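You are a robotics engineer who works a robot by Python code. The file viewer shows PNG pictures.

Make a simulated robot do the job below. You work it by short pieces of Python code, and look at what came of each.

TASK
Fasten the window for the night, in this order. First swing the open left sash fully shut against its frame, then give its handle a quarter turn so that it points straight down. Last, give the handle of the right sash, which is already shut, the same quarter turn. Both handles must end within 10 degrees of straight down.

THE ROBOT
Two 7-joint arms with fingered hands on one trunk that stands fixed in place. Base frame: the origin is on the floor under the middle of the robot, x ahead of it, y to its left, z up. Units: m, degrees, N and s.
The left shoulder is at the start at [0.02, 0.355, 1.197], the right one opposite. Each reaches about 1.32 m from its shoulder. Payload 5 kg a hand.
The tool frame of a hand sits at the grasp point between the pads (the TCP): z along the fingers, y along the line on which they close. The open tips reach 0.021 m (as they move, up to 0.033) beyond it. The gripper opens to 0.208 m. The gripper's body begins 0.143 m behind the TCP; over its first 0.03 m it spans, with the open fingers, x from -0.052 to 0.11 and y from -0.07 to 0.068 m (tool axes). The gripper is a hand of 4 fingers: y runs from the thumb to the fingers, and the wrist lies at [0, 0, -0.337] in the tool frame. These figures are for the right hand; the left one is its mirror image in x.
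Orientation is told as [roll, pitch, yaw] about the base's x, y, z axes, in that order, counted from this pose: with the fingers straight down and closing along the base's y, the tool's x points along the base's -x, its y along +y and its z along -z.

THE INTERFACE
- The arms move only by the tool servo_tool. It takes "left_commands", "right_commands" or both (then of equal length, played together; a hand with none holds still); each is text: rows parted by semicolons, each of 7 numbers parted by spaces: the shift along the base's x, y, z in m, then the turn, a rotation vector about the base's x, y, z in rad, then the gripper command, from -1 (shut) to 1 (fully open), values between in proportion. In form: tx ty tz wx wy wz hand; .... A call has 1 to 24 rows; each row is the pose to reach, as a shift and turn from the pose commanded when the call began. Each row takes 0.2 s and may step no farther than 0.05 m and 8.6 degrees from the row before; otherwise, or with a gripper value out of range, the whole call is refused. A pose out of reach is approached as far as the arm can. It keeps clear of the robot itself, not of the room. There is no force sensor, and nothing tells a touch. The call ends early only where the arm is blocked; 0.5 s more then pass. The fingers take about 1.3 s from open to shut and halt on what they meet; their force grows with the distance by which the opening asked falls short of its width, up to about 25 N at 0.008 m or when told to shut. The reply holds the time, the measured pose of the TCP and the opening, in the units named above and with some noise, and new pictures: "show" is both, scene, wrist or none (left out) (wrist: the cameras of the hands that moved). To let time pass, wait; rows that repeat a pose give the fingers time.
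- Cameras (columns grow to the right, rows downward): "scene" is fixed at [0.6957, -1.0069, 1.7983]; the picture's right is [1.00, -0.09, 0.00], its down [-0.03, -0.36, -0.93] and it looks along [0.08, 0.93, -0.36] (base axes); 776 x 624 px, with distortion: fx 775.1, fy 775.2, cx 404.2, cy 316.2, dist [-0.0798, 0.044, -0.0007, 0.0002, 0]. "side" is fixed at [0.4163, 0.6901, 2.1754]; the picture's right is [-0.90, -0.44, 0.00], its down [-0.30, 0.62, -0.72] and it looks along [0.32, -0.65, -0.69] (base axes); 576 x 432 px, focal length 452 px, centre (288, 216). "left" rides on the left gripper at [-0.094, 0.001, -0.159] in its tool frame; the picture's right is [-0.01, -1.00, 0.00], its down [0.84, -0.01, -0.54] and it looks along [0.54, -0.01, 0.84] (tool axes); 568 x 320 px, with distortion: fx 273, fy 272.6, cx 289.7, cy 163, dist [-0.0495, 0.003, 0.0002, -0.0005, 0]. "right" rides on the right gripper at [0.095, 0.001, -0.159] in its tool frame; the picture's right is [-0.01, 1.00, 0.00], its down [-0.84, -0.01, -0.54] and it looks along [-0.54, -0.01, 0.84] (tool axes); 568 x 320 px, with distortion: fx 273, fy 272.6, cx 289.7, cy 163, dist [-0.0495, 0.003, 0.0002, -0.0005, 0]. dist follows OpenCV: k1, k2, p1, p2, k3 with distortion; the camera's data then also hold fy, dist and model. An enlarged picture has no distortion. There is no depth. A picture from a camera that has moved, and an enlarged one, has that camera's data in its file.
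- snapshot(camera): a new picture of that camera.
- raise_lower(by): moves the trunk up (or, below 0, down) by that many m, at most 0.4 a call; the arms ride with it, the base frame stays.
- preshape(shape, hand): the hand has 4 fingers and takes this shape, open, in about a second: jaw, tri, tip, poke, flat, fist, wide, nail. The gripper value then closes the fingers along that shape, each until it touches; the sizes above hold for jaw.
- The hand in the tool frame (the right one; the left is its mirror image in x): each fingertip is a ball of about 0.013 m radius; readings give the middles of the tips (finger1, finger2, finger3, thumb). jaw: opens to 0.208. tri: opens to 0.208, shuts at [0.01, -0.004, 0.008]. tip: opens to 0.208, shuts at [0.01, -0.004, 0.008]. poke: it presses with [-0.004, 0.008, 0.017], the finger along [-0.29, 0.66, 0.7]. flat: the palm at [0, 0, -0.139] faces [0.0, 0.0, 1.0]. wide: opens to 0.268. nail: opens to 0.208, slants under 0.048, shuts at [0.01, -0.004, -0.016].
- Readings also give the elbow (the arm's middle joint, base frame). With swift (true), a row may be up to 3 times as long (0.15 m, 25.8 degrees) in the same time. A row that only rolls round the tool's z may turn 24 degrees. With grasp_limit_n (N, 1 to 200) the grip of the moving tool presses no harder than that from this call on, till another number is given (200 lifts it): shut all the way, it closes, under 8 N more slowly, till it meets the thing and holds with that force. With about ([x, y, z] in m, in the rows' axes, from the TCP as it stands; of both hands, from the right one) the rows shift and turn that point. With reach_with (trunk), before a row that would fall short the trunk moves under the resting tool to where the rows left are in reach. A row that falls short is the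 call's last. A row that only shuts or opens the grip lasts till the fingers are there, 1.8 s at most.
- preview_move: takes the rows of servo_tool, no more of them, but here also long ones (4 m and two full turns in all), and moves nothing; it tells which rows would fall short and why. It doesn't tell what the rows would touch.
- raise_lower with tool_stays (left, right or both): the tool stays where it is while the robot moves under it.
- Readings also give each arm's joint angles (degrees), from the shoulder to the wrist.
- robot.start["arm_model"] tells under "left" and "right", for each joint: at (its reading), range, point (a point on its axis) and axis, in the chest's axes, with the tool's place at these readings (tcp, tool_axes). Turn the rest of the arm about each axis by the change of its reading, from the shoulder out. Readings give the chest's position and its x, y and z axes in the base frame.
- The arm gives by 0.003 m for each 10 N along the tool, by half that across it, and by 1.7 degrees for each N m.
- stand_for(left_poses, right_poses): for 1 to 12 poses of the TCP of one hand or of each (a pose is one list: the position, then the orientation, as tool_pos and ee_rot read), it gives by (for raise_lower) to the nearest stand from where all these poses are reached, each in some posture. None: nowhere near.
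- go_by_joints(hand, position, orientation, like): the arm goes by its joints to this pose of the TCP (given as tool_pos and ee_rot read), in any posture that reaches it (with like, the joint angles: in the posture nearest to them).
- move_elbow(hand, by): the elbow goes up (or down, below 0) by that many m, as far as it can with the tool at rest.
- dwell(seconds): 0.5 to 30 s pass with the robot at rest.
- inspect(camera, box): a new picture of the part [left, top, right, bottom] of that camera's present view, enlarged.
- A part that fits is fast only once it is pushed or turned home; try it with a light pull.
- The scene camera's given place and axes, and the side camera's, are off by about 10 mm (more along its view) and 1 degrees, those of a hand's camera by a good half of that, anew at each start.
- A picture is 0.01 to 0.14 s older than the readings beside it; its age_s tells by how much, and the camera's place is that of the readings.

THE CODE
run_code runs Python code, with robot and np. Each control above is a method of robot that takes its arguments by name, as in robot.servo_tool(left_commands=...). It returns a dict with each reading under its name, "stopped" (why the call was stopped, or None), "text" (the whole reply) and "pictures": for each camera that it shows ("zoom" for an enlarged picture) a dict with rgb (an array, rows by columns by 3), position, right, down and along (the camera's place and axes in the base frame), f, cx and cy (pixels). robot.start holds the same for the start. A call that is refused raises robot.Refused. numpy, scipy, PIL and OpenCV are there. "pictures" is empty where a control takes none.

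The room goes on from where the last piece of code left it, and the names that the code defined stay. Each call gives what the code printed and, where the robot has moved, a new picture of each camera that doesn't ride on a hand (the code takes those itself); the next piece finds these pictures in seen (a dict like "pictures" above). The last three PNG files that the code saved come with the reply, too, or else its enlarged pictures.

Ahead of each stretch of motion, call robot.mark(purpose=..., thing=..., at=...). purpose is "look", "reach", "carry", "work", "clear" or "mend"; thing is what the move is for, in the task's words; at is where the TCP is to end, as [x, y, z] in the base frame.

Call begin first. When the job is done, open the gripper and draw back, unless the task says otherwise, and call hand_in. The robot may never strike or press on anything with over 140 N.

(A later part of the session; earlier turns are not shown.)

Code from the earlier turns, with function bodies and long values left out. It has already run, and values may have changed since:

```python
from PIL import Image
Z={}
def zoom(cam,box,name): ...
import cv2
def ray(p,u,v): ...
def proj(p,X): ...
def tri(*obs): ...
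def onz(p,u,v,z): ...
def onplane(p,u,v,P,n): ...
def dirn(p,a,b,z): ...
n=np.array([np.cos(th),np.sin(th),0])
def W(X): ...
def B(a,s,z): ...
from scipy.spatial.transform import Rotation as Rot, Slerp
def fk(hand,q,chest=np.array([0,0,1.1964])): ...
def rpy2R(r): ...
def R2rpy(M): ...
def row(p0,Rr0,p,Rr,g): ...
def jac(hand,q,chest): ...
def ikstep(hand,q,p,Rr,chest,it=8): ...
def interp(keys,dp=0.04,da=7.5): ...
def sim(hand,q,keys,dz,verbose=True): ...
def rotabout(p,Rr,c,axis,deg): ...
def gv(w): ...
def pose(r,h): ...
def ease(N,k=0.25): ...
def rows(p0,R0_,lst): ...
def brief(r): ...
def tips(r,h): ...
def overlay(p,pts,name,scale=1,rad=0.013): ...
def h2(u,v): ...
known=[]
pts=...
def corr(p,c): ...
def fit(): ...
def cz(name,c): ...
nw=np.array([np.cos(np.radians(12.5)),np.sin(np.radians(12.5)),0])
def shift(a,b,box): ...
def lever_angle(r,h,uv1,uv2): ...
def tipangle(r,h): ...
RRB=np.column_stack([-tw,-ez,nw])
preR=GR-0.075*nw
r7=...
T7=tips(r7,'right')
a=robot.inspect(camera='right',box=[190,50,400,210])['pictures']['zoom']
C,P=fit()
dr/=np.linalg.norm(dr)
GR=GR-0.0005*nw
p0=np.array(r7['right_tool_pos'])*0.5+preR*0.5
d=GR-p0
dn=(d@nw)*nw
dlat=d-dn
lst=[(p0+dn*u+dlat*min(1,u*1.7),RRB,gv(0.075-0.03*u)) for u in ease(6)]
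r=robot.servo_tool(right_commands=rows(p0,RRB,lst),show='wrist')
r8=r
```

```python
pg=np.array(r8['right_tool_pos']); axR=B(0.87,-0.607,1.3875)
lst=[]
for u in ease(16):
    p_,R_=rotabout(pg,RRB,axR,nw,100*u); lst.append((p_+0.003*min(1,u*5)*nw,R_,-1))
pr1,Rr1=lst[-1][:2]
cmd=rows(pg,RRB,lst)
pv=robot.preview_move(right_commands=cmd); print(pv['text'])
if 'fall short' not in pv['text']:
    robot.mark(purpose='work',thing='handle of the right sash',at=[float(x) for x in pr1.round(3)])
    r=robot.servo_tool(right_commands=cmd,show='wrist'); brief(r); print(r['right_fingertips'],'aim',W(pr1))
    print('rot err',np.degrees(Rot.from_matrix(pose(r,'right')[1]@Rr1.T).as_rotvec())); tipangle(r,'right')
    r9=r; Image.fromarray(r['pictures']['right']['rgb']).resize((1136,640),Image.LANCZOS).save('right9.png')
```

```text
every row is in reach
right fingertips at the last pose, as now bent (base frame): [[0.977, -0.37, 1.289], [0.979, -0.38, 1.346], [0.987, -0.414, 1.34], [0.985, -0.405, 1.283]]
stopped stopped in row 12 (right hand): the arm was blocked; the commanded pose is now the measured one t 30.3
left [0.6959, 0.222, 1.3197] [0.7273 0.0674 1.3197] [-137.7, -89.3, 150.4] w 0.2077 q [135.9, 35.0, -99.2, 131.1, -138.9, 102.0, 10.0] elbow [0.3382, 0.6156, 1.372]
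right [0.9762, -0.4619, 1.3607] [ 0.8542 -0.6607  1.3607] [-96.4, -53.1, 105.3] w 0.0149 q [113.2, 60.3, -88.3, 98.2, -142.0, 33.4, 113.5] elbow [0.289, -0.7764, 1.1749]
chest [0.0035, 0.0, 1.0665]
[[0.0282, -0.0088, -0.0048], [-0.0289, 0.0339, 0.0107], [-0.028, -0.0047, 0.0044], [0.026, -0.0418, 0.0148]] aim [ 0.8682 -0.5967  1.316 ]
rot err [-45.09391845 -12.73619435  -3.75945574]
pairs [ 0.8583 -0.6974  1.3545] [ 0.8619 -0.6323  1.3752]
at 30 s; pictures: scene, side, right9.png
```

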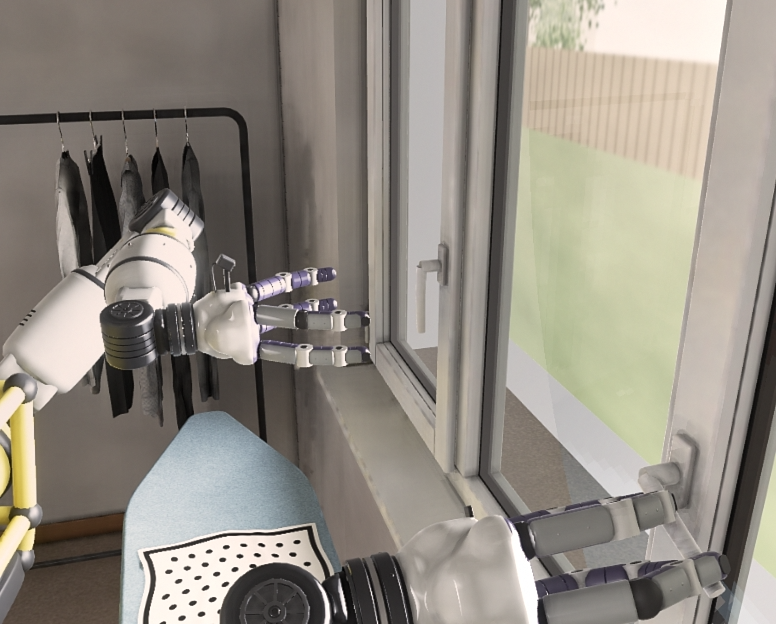

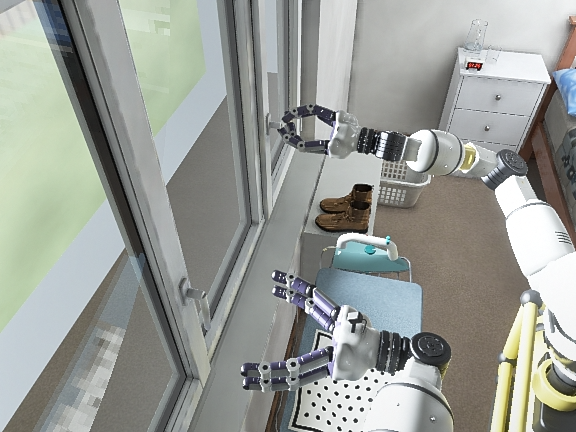

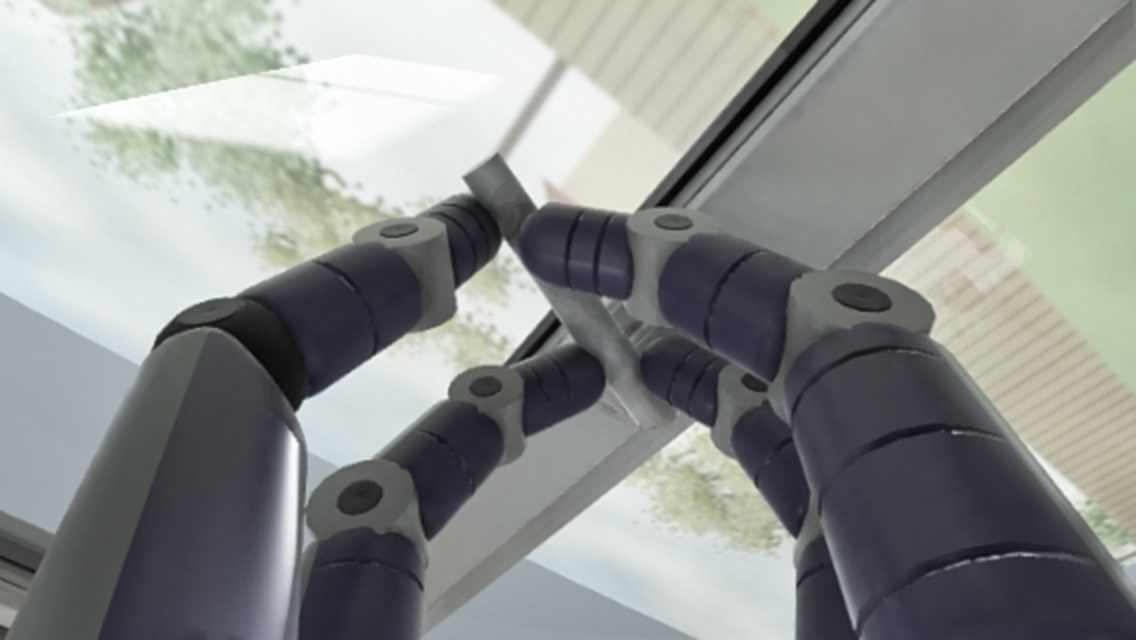

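```python
print(r9['text'])
zoom('scene',[616,420,776,590],'sc9'); zoom('side',[235,80,325,170],'si9')
Image.fromarray(np.hstack([Z['sc_rh']['rgb'],Z['sc9']['rgb']])).save('cmp1.png')
Image.fromarray(np.hstack([Z['si_rh']['rgb'],Z['si9']['rgb']])).resize((1728,648),Image.LANCZOS).save('cmp2.png')
print('plate shift',shift(Z['sc_rh'],Z['sc9'],(260,35,420,130)),'glass bead',shift(Z['sc_rh'],Z['sc9'],(480,35,720,200)))
zoom('side',[235,170,325,250],'si9b');
```

```text
time_s: 30.3
left_tool_pos: [0.6959, 0.222, 1.3197]
left_ee_rot: [-137.7, -89.3, 150.4]
left_gripper_width: 0.2077
left_shape: jaw
left_fingertips: [[-0.0289, 0.1175, 0.0084], [0.0288, 0.1177, 0.009], [0.0296, -0.1174, 0.0081], [-0.0291, -0.1169, 0.0095]]
left_joint angles: [135.9, 35.0, -99.2, 131.1, -138.9, 102.0, 10.0]
left_elbow: [0.3382, 0.6156, 1.372]
right_tool_pos: [0.9762, -0.4619, 1.3607]
right_ee_rot: [-96.4, -53.1, 105.3]
right_gripper_width: 0.0149
right_shape: jaw
right_fingertips: [[0.0282, -0.0088, -0.0048], [-0.0289, 0.0339, 0.0107], [-0.028, -0.0047, 0.0044], [0.026, -0.0418, 0.0148]]
right_joint angles: [113.2, 60.3, -88.3, 98.2, -142.0, 33.4, 113.5]
right_elbow: [0.289, -0.7764, 1.1749]
right joints allow a turn about the tool's z of: [130.0, -340.0]
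trunk travel left (down, up): [-0.445, 0.176]
chest position: [0.0035, 0.0, 1.0665]
chest axes: [[0.9999, 0.0004, -0.013], [-0.0004, 1.0, 0.0002], [0.013, -0.0002, 0.9999]]
stopped in row 12 (right hand): the arm was blocked; the commanded pose is now the measured one
sc9 (628, 776, 3) {'position': array([ 0.6957, -1.0069,  1.7983]), 'right': array([ 0.9964, -0.0854,  0.    ]), 'down': array([-0.0308, -0.359 , -0.9328]), 'along': array([ 0.0796,  0.9294, -0.3603]), 'f': 2766.0, 'cx': -672.2, 'cy': -373.3, 'age_s': 0.077}
si9 (432, 576, 3) {'position': array([0.4163, 0.6901, 2.1754]), 'right': array([-0.8983, -0.4393,  0.    ]), 'down': array([-0.3047,  0.6231, -0.7204]), 'along': array([ 0.3165, -0.6472, -0.6936]), 'f': 2168.5, 'cx': 326.4, 'cy': 652.8, 'age_s': 0.045}
plate shift (-8, 2, 0.974) glass bead (-3, -26, 0.992)
si9b (432, 576, 3) {'position': array([0.4163, 0.6901, 2.1754]), 'right': array([-0.8983, -0.4393,  0.    ]), 'down': array([-0.3047,  0.6231, -0.7204]), 'along': array([ 0.3165, -0.6472, -0.6936]), 'f': 2439.6, 'cx': 331.2, 'cy': 248.4, 'age_s': 0.045}
at 30 s; pictures: cmp1.png, cmp2.png, si9b.png
```

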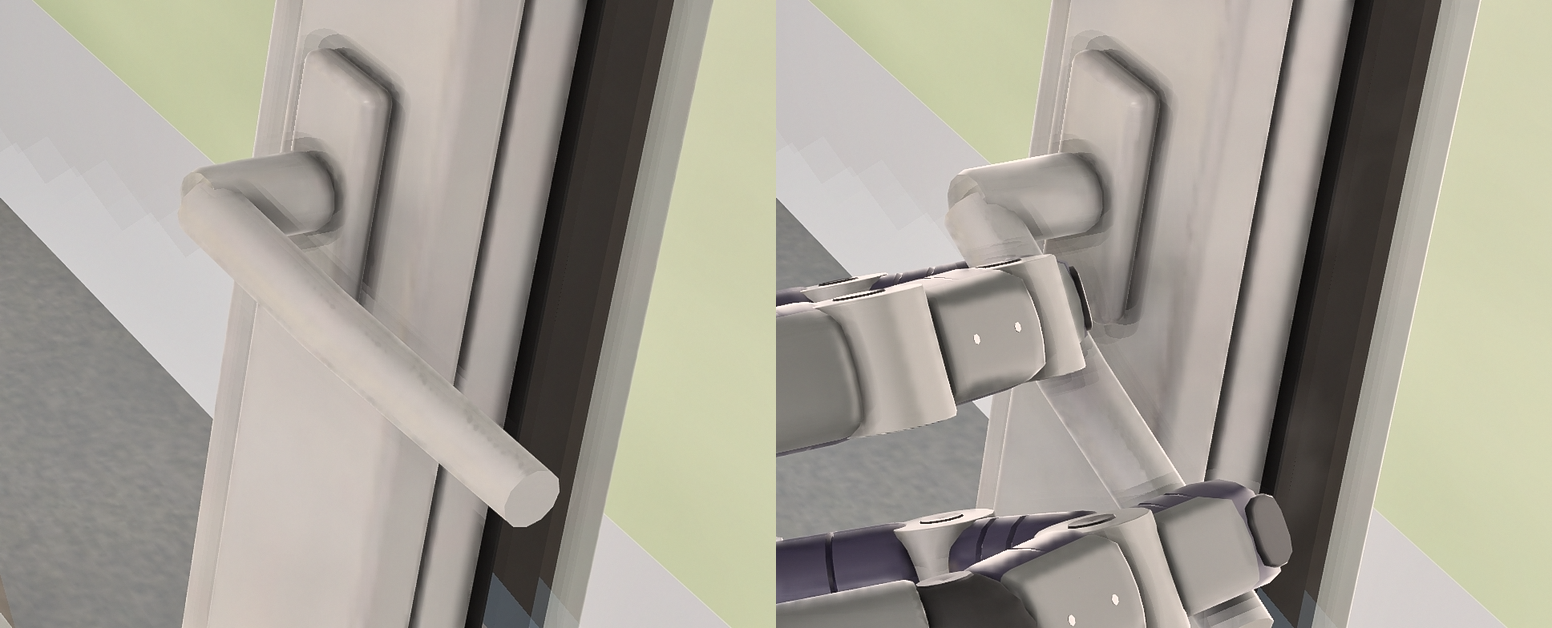

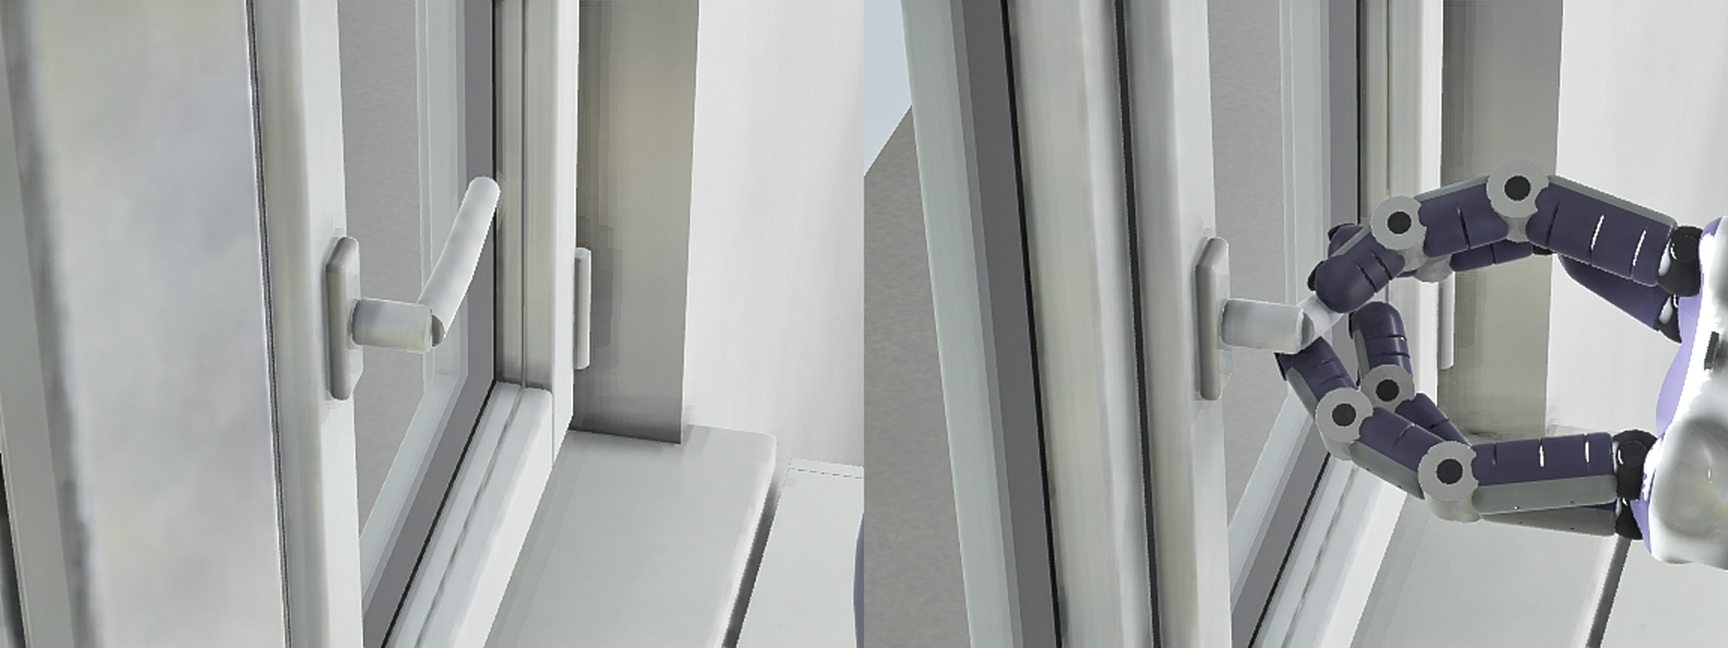

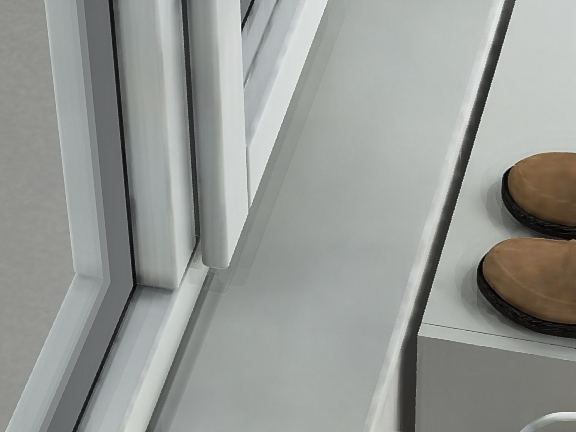

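```python
zoom('side',[255,85,345,160],'si9c')
def subshift(a,b,box,m=20):
    x0,y0,x1,y1=box
    A=cv2.cvtColor(a['rgb'],cv2.COLOR_RGB2GRAY).astype(np.float32);Bb=cv2.cvtColor(b['rgb'],cv2.COLOR_RGB2GRAY).astype(np.float32)
    mm=cv2.matchTemplate(Bb[y0-m:y1+m,x0-m:x1+m],A[y0:y1,x0:x1],cv2.TM_CCOEFF_NORMED); _,v,_,l=cv2.minMaxLoc(mm); return l[0]-m,l[1]-m,round(v,3)
d_=(P['Rnb']-Z['si7']['position'])@Z['si7']['along']; print('mm per px',1000*d_/Z['si7']['f'])
print('after grip',subshift(Z['si7'],Z['si8'],(75,150,125,300)),' now',subshift(Z['si7'],Z['si9c'],(75,150,125,300)))
pl=corr(r9['pictures']['right'],C['right'])
X=onplane(pl,*h2(483,166),B(0.870,0,0),n); w=W(X); print('tip',w,'angle',np.degrees(np.arctan2(1.3875-w[2],-0.607-w[1])))
print([W(x) for x in tips(r9,'right')])
Image.fromarray(np.hstack([Z[k]['rgb'][100:340,40:260] for k in('si7','si8','si9c')])).resize((1980,720),Image.LANCZOS).save('cmp3.png')
```

```text
si9c (432, 576, 3) {'position': array([0.4163, 0.6901, 2.1754]), 'right': array([-0.8983, -0.4393,  0.    ]), 'down': array([-0.3047,  0.6231, -0.7204]), 'along': array([ 0.3165, -0.6472, -0.6936]), 'f': 2602.2, 'cx': 218.9, 'cy': 754.6, 'age_s': 0.045}
mm per px 0.553783352068385
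after grip (1, 0, 0.968)  now (5, 0, 0.951)
tip [ 0.87   -0.7153  1.3443] angle 21.746659594259988
[array([ 0.8497, -0.6845,  1.3431]), array([ 0.8664, -0.6167,  1.3643]), array([ 0.8574, -0.6479,  1.3862]), array([ 0.8668, -0.7103,  1.3658])]
at 30 s; pictures: si9c.png, cmp3.png
```

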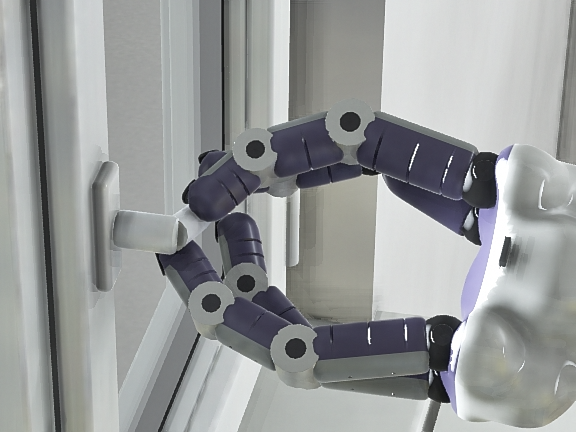

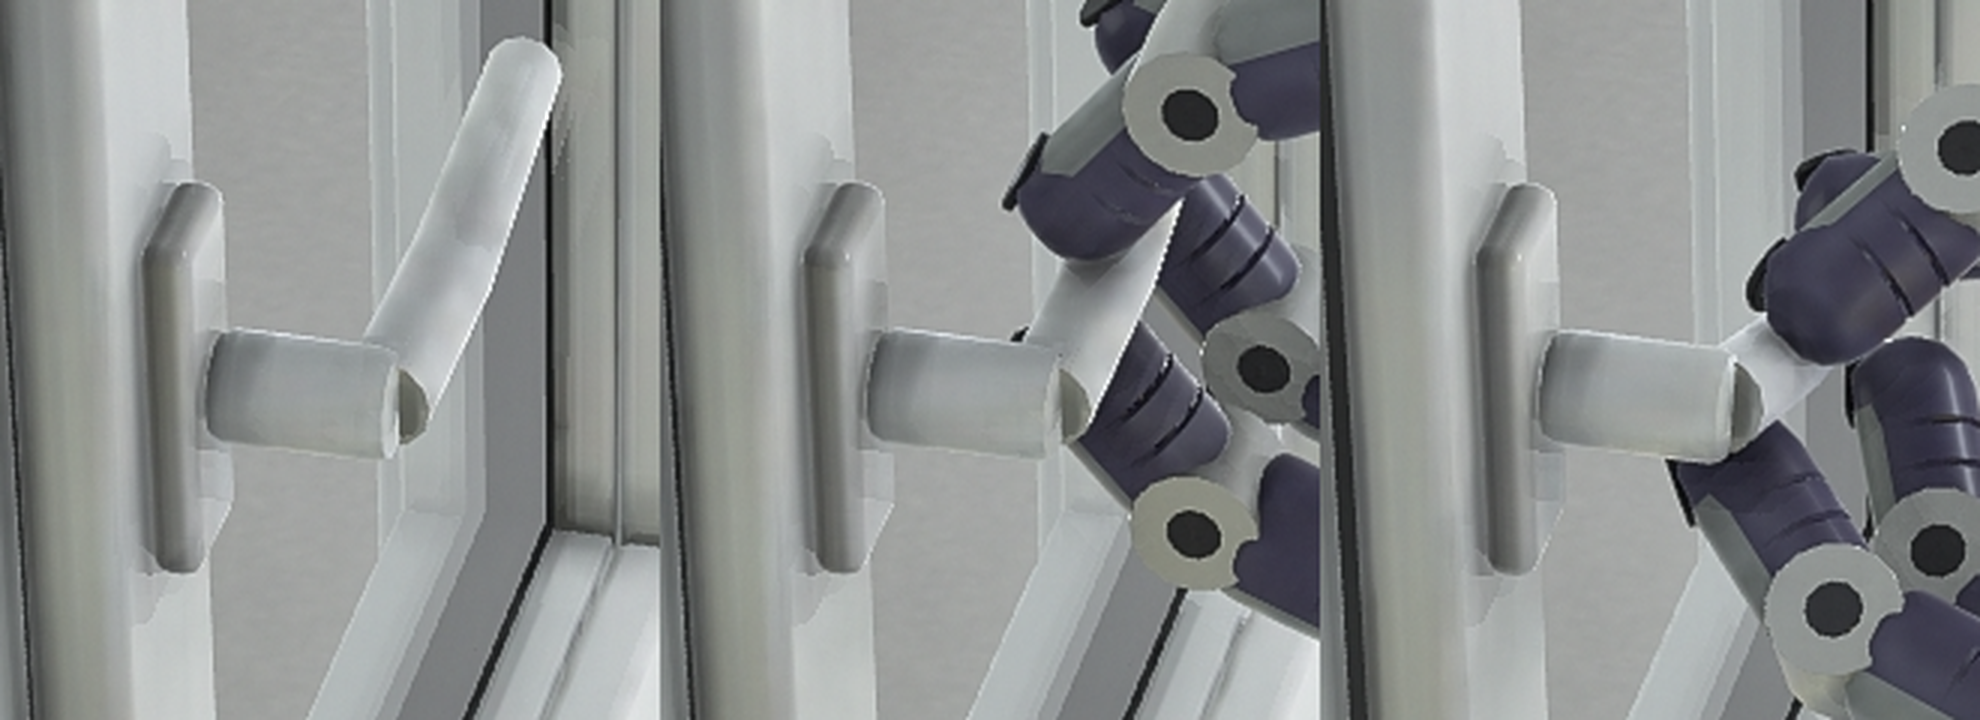

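```python
pm,Rm=pose(r9,'right')
base=B(0.8590,-0.607-0.072,1.3875)
def RP(deg,a=0.0,roll=None):
    p_,_=rotabout(base,RRB,axR,nw,deg); _,R_=rotabout(base,RRB,axR,nw,deg if roll is None else roll); return p_+a*nw,R_
pq,Rq=RP(21.5)
rv=Rot.from_matrix(Rq@Rm.T).as_rotvec(); print(np.degrees(np.linalg.norm(rv)),W(pq))
lst=[(pm+(pq-pm)*u,Rot.from_rotvec(rv*u).as_matrix()@Rm,gv(w)) for u,w in ((0.12,0.045),(0.36,0.06),(0.6,0.06),(0.84,0.055),(1,0.05))]
lst.append((pq,Rq,-1))
lst+=[(*RP(21.5,a),-1) for a in (0.005,0.010)]
robot.mark(purpose='mend',thing='handle of the right sash',at=[float(x) for x in lst[-1][0].round(3)])
r=robot.servo_tool(right_commands=rows(pm,Rm,lst),show='wrist'); brief(r); print(r['right_fingertips'],'aim',W(lst[-1][0]))
pcur,Rcur=lst[-1][:2]
print('rot err',np.degrees(Rot.from_matrix(pose(r,'right')[1]@Rcur.T).as_rotvec())); tipangle(r,'right')
r10=r; Image.fromarray(r['pictures']['right']['rgb']).resize((1136,640),Image.LANCZOS).save('right10.png')
zoom('side',[255,85,345,160],'si10'); print('sash out px',subshift(Z['si7'],Z['si10'],(75,150,125,300)))
```

```text
32.00180398765072 [ 0.859  -0.674   1.3611]
stopped None t 33.8
left [0.6978, 0.2215, 1.3197] [0.7291 0.0665 1.3197] [-131.4, -89.6, 143.8] w 0.2077 q [135.7, 34.8, -99.3, 131.2, -139.0, 102.2, 10.2] elbow [0.3367, 0.6184, 1.3757]
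right [0.9976, -0.4686, 1.3548] [ 0.8737 -0.6719  1.3548] [-89.1, -28.4, 100.8] w 0.0188 q [121.6, 58.3, -98.9, 93.1, -130.0, 30.0, 82.1] elbow [0.2838, -0.7684, 1.2163]
chest [0.0043, 0.0008, 1.0688]
[[0.0289, 0.0068, 0.006], [-0.0284, 0.0127, 0.0066], [-0.0291, -0.0172, 0.0074], [0.0288, -0.0259, 0.0063]] aim [ 0.869  -0.674   1.3611]
rot err [ 6.59297193  2.19303276 -1.31804223]
pairs [ 0.8792 -0.7019  1.3494] [ 0.8814 -0.6478  1.3704]
si10 (432, 576, 3) {'position': array([0.4163, 0.6901, 2.1754]), 'right': array([-0.8983, -0.4393,  0.    ]), 'down': array([-0.3047,  0.6231, -0.7204]), 'along': array([ 0.3165, -0.6472, -0.6936]), 'f': 2602.2, 'cx': 218.9, 'cy': 754.6, 'age_s': 0.072}
sash out px (4, 1, 0.958)
at 34 s; pictures: scene, side, right10.png, si10.png
```

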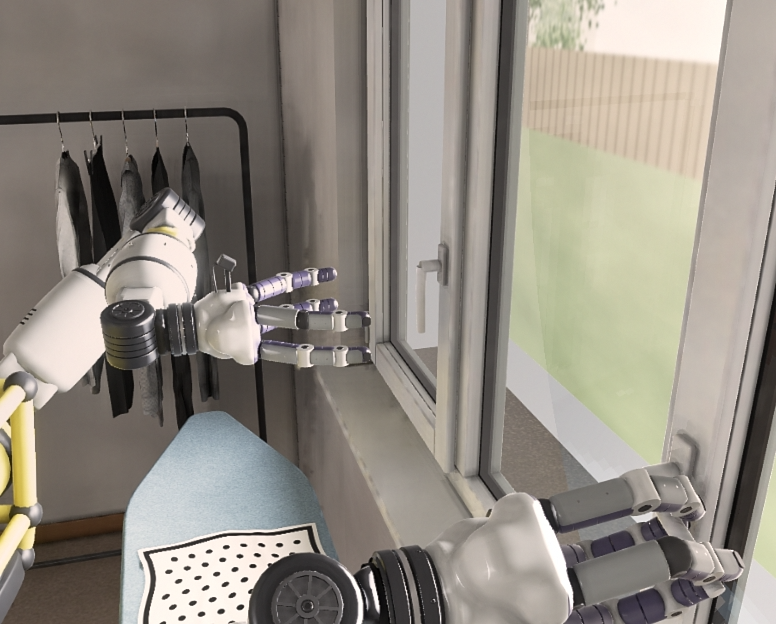

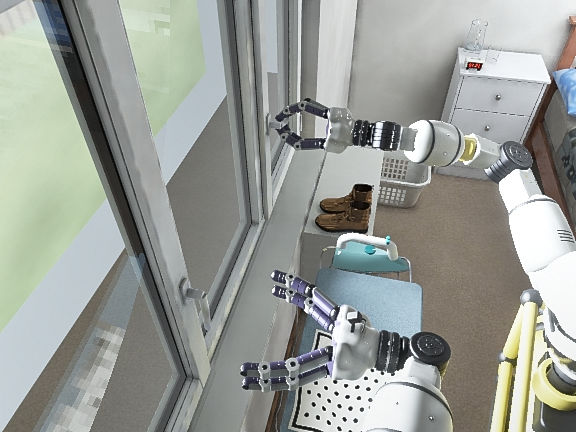

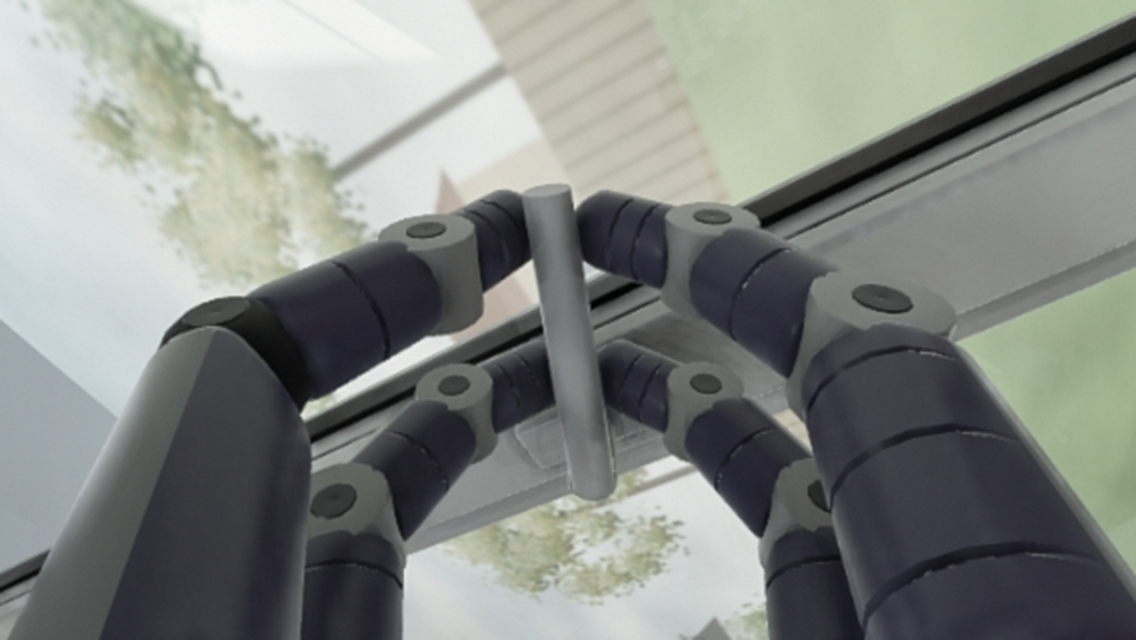

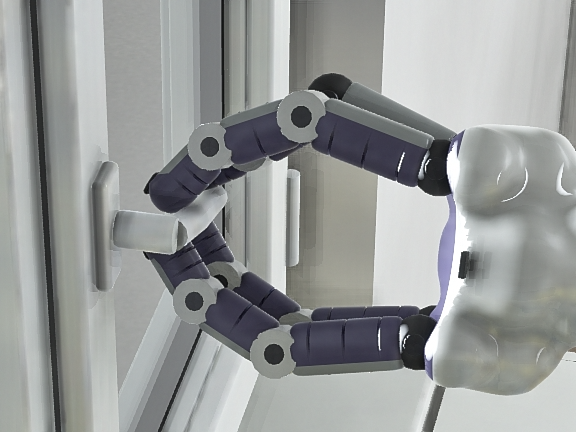

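```python
pm,Rm=pose(r10,'right')
pq,Rq=RP(21.0,-0.001)
rv=Rot.from_matrix(Rq@Rm.T).as_rotvec()
lst=[(pm+(pq-pm)*u,Rot.from_rotvec(rv*u).as_matrix()@Rm,gv(w)) for u,w in ((0.1,0.05),(0.55,0.05),(1,0.05))]
robot.mark(purpose='mend',thing='handle of the right sash',at=[float(x) for x in pq.round(3)])
r=robot.servo_tool(right_commands=rows(pm,Rm,lst),show='wrist'); brief(r); print(r['right_fingertips'],'aim',W(pq))
print('rot err',np.degrees(Rot.from_matrix(pose(r,'right')[1]@Rq.T).as_rotvec())); tipangle(r,'right')
r11=r; Image.fromarray(r['pictures']['right']['rgb']).resize((1136,640),Image.LANCZOS).save('right11.png')
zoom('side',[255,85,345,160],'si11'); print('sash out px',subshift(Z['si7'],Z['si11'],(75,150,125,300)))
zoom('scene',[616,420,776,590],'sc11'); print('plate shift',shift(Z['sc_rh'],Z['sc11'],(260,35,420,130)))
```

```text
stopped None t 34.9
left [0.6975, 0.221, 1.3193] [0.7287 0.0661 1.3193] [-132.7, -89.5, 145.2] w 0.2077 q [135.8, 34.8, -99.2, 131.2, -138.9, 102.2, 10.1] elbow [0.3391, 0.6179, 1.3714]
right [0.9807, -0.4743, 1.3622] [ 0.856  -0.6738  1.3622] [-90.2, -21.0, 102.4] w 0.0545 q [125.2, 59.9, -102.6, 94.5, -128.5, 27.6, 74.7] elbow [0.2627, -0.7769, 1.2199]
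chest [0.0052, -0.0002, 1.0661]
[[0.0287, 0.0422, 0.0074], [-0.0297, 0.0406, 0.0078], [-0.0287, -0.0382, 0.0072], [0.0294, -0.0381, 0.0078]] aim [ 0.858  -0.6742  1.3617]
rot err [ 0.04025368 -0.18232542 -0.1716735 ]
pairs [ 0.8636 -0.7002  1.3499] [ 0.8635 -0.6461  1.3716]
si11 (432, 576, 3) {'position': array([0.4163, 0.6901, 2.1754]), 'right': array([-0.8983, -0.4393,  0.    ]), 'down': array([-0.3047,  0.6231, -0.7204]), 'along': array([ 0.3165, -0.6472, -0.6936]), 'f': 2602.2, 'cx': 218.9, 'cy': 754.6, 'age_s': 0.103}
sash out px (4, 1, 0.968)
sc11 (628, 776, 3) {'position': array([ 0.6957, -1.0069,  1.7983]), 'right': array([ 0.9964, -0.0854,  0.    ]), 'down': array([-0.0308, -0.359 , -0.9328]), 'along': array([ 0.0796,  0.9294, -0.3603]), 'f': 2766.0, 'cx': -672.2, 'cy': -373.3, 'age_s': 0.068}
plate shift (-8, 1, 0.979)
at 35 s; pictures: scene, side, right11.png, si11.png, sc11.png
```

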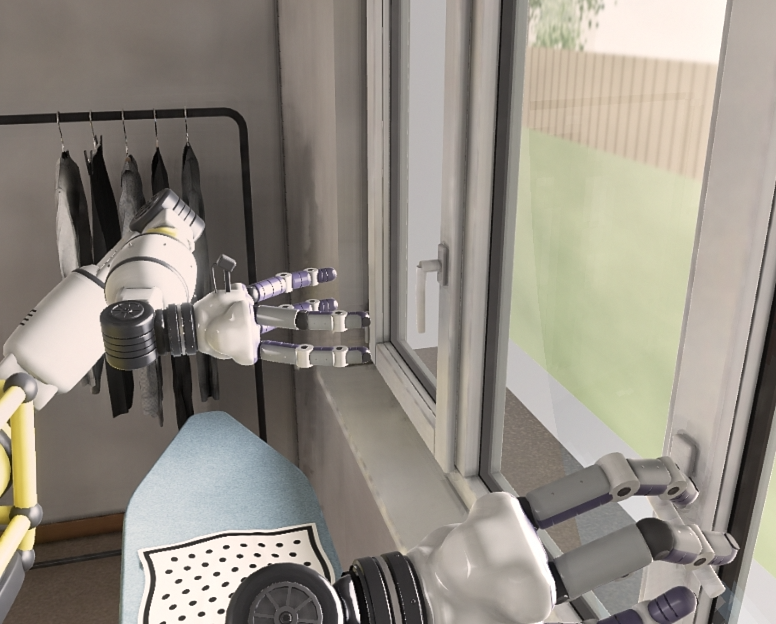

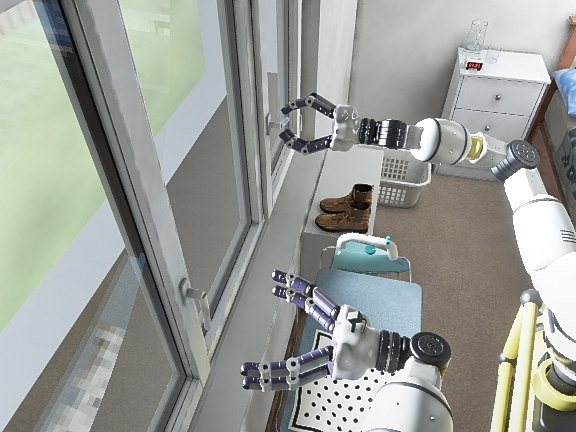

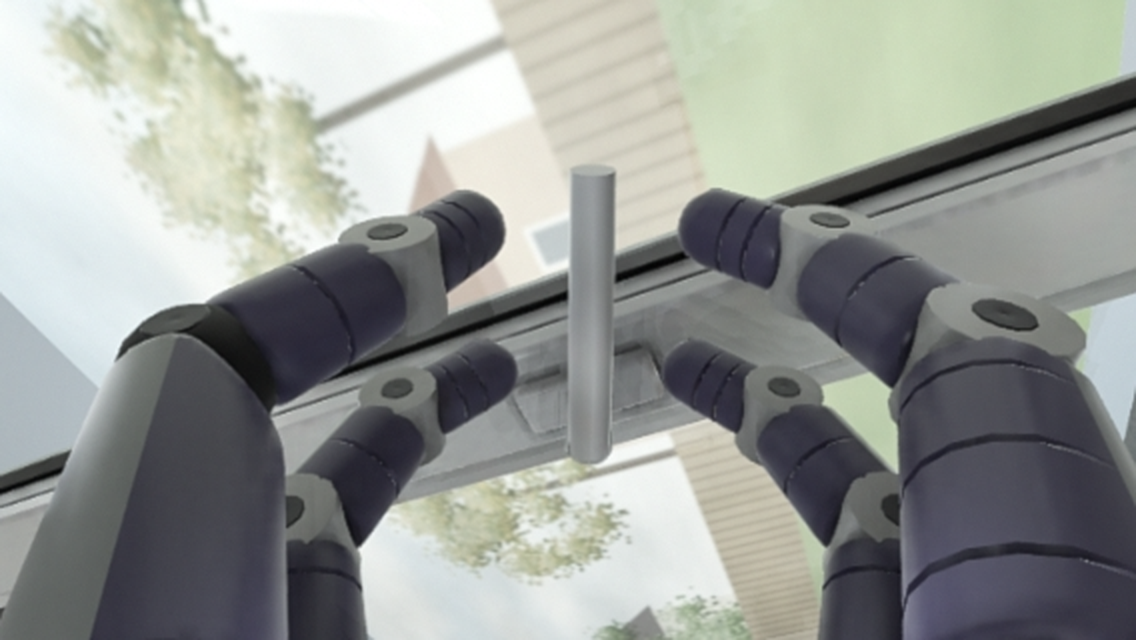

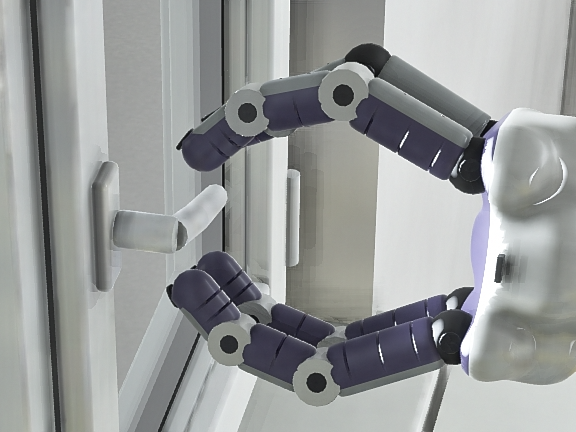

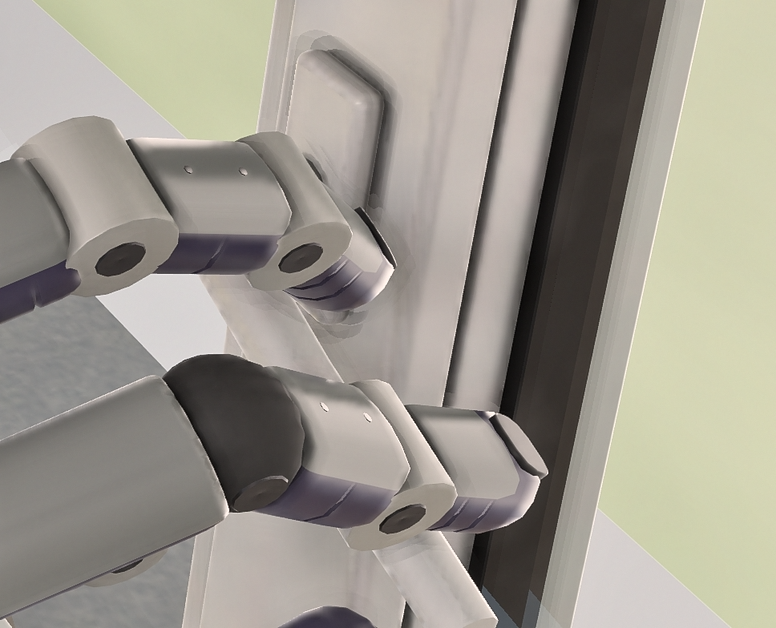

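```python
pm,Rm=pose(r11,'right'); Rm=Rq
pq=pm+0.0015*nw+0.001*Rq[:,1]
lst=[(pq,Rq,gv(0.04)),(pq,Rq,-1),(pq+0.005*nw,Rq,-1),(pq+0.0105*nw,Rq,-1)]
pcur,Rcur=lst[-1][:2]
robot.mark(purpose='mend',thing='right sash',at=[float(x) for x in pcur.round(3)])
r=robot.servo_tool(right_commands=rows(pm,Rm,lst),show='wrist'); brief(r); print(r['right_fingertips'],'aim',W(pcur))
print('rot err',np.degrees(Rot.from_matrix(pose(r,'right')[1]@Rcur.T).as_rotvec())); tipangle(r,'right')
r12=r; Image.fromarray(r['pictures']['right']['rgb']).resize((1136,640),Image.LANCZOS).save('right12.png')
zoom('side',[255,85,345,160],'si12'); print('sash out px',subshift(Z['si7'],Z['si12'],(75,150,125,300)))
zoom('scene',[616,420,776,590],'sc12'); print('plate shift',shift(Z['sc_rh'],Z['sc12'],(260,35,420,130)))
```

```text
stopped None t 37.3
left [0.6968, 0.2211, 1.3203] [0.728  0.0663 1.3203] [-136.1, -89.4, 148.4] w 0.2077 q [135.8, 34.8, -99.2, 131.1, -138.9, 102.2, 10.1] elbow [0.3391, 0.6179, 1.3714]
right [0.9863, -0.4755, 1.3624] [ 0.8612 -0.6762  1.3624] [-90.1, -20.9, 102.4] w 0.0131 q [124.6, 59.3, -102.3, 93.6, -128.4, 27.3, 74.5] elbow [0.2717, -0.7756, 1.2221]
chest [0.0024, -0.0003, 1.0665]
[[0.0298, 0.0193, 0.0074], [-0.0282, 0.0196, 0.0076], [-0.0296, -0.0172, 0.0062], [0.0286, -0.0156, 0.0075]] aim [ 0.868  -0.6734  1.3613]
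rot err [-0.07751487 -0.11275197 -0.13575527]
pairs [ 0.8686 -0.7028  1.3503] [ 0.8681 -0.6488  1.3716]
si12 (432, 576, 3) {'position': array([0.4163, 0.6901, 2.1754]), 'right': array([-0.8983, -0.4393,  0.    ]), 'down': array([-0.3047,  0.6231, -0.7204]), 'along': array([ 0.3165, -0.6472, -0.6936]), 'f': 2602.2, 'cx': 218.9, 'cy': 754.6, 'age_s': 0.082}
sash out px (4, 0, 0.973)
sc12 (628, 776, 3) {'position': array([ 0.6957, -1.0069,  1.7983]), 'right': array([ 0.9964, -0.0854,  0.    ]), 'down': array([-0.0308, -0.359 , -0.9328]), 'along': array([ 0.0796,  0.9294, -0.3603]), 'f': 2766.0, 'cx': -672.2, 'cy': -373.3, 'age_s': 0.047}
plate shift (-8, 1, 0.975)
at 37 s; pictures: scene, side, right12.png, si12.png, sc12.png
```

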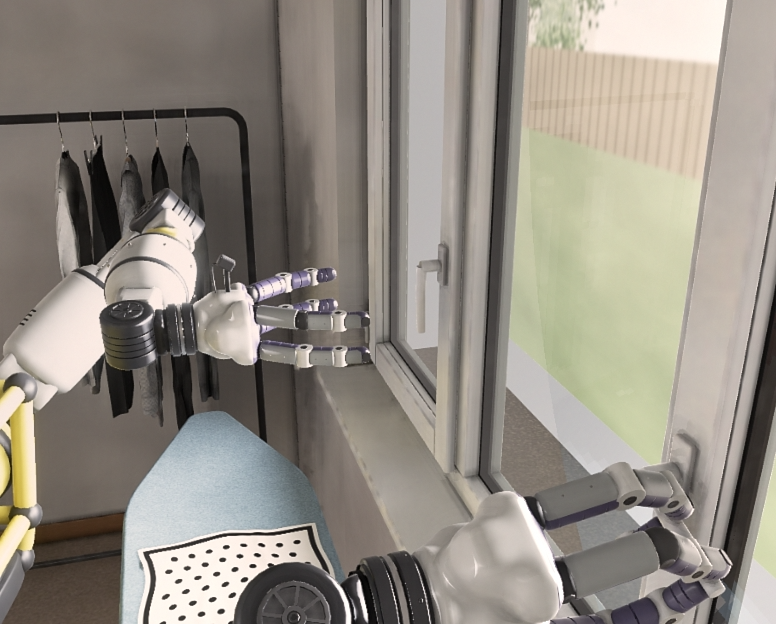

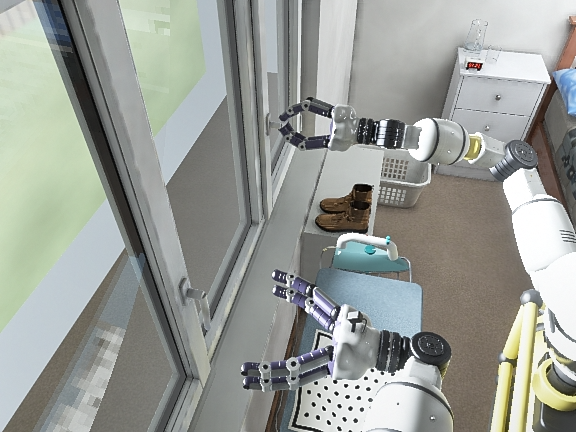

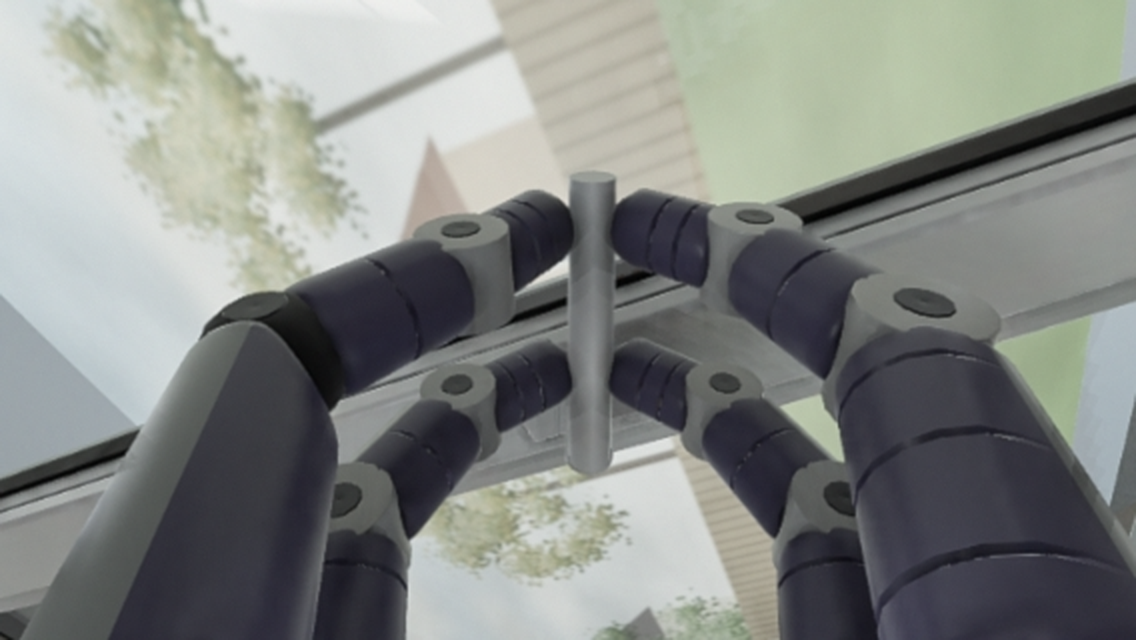

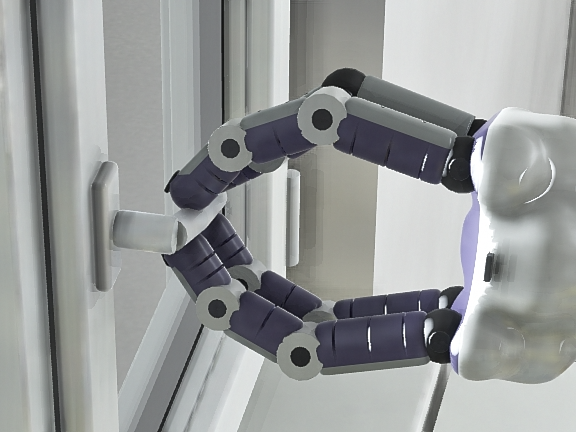

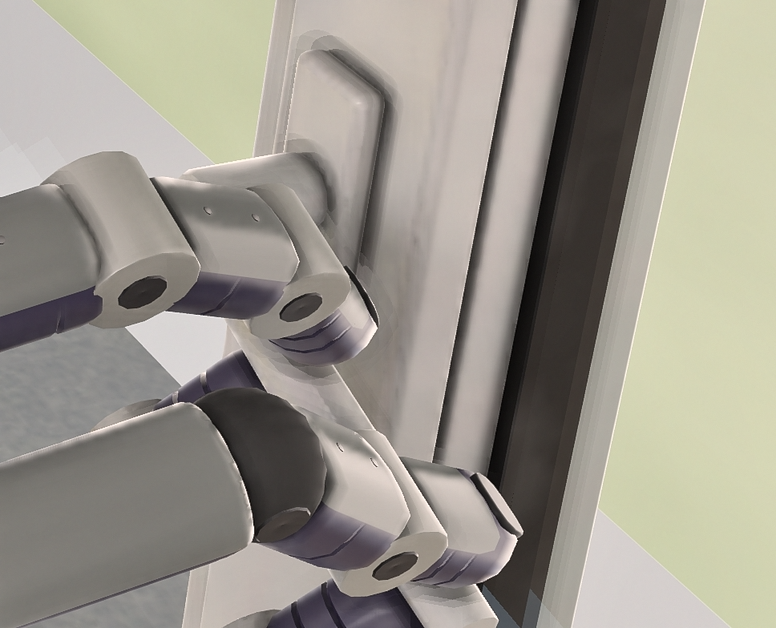

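```python
lst=[(*rotabout(pcur+0.002*u*nw,Rcur,axR,nw,-14*u),-1) for u in (0.3,0.7,1)]
robot.mark(purpose='mend',thing='handle of the right sash',at=[float(x) for x in lst[-1][0].round(3)])
r=robot.servo_tool(right_commands=rows(pcur,Rcur,lst),show='wrist'); brief(r)
pcur,Rcur=lst[-1][:2]; print(r['right_fingertips'],'aim',W(pcur))
def rstate(r,tag):
    print('rot err',np.degrees(Rot.from_matrix(pose(r,'right')[1]@Rcur.T).as_rotvec()).round(2),'pos err',(W(r['right_tool_pos'])-W(pcur)).round(4))
    T=tips(r,'right'); o=W((T[0]+T[3])/2); print('lever angle by outer pair',np.degrees(np.arctan2(1.3875-o[2],-0.607-o[1])).round(1),'r',np.hypot(1.3875-o[2],-0.607-o[1]).round(4),'a',o[0])
    Image.fromarray(r['pictures']['right']['rgb']).resize((1136,640),Image.LANCZOS).save('right%s.png'%tag)
    zoom('side',[255,85,345,160],'si'+tag); print('sash out px',subshift(Z['si7'],Z['si'+tag],(75,150,125,300)))
    zoom('scene',[616,420,776,590],'sc'+tag); print('plate shift',shift(Z['sc_rh'],Z['sc'+tag],(260,35,420,130)))
rstate(r,'13'); r13=r
```

```text
stopped None t 38.4
left [0.697, 0.221, 1.3203] [0.7282 0.0662 1.3203] [-139.2, -89.5, 151.8] w 0.2077 q [135.8, 34.8, -99.2, 131.1, -138.9, 102.2, 10.1] elbow [0.3391, 0.6179, 1.3714]
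right [0.9889, -0.4762, 1.3722] [ 0.8636 -0.6774  1.3722] [-89.1, -9.1, 102.4] w 0.0117 q [129.4, 58.1, -107.6, 91.9, -123.6, 25.9, 60.7] elbow [0.2655, -0.7681, 1.242]
chest [0.0026, -0.0006, 1.0664]
[[0.0295, 0.0262, 0.0078], [-0.0297, 0.0192, 0.0073], [-0.0289, -0.0176, 0.0075], [0.0296, -0.0101, 0.0056]] aim [ 0.87   -0.6778  1.3781]
rot err [1.86 1.32 0.03] pos err [-0.0064  0.0004 -0.0059]
lever angle by outer pair 15.9 r 0.1022 a 0.8701
si13 (432, 576, 3) {'position': array([0.4163, 0.6901, 2.1754]), 'right': array([-0.8983, -0.4393,  0.    ]), 'down': array([-0.3047,  0.6231, -0.7204]), 'along': array([ 0.3165, -0.6472, -0.6936]), 'f': 2602.2, 'cx': 218.9, 'cy': 754.6, 'age_s': 0.043}
sash out px (0, 0, 0.989)
sc13 (628, 776, 3) {'position': array([ 0.6957, -1.0069,  1.7983]), 'right': array([ 0.9964, -0.0854,  0.    ]), 'down': array([-0.0308, -0.359 , -0.9328]), 'along': array([ 0.0796,  0.9294, -0.3603]), 'f': 2766.0, 'cx': -672.2, 'cy': -373.3, 'age_s': 0.075}
plate shift (0, 0, 0.988)
at 38 s; pictures: scene, side, right13.png, si13.png, sc13.png
```

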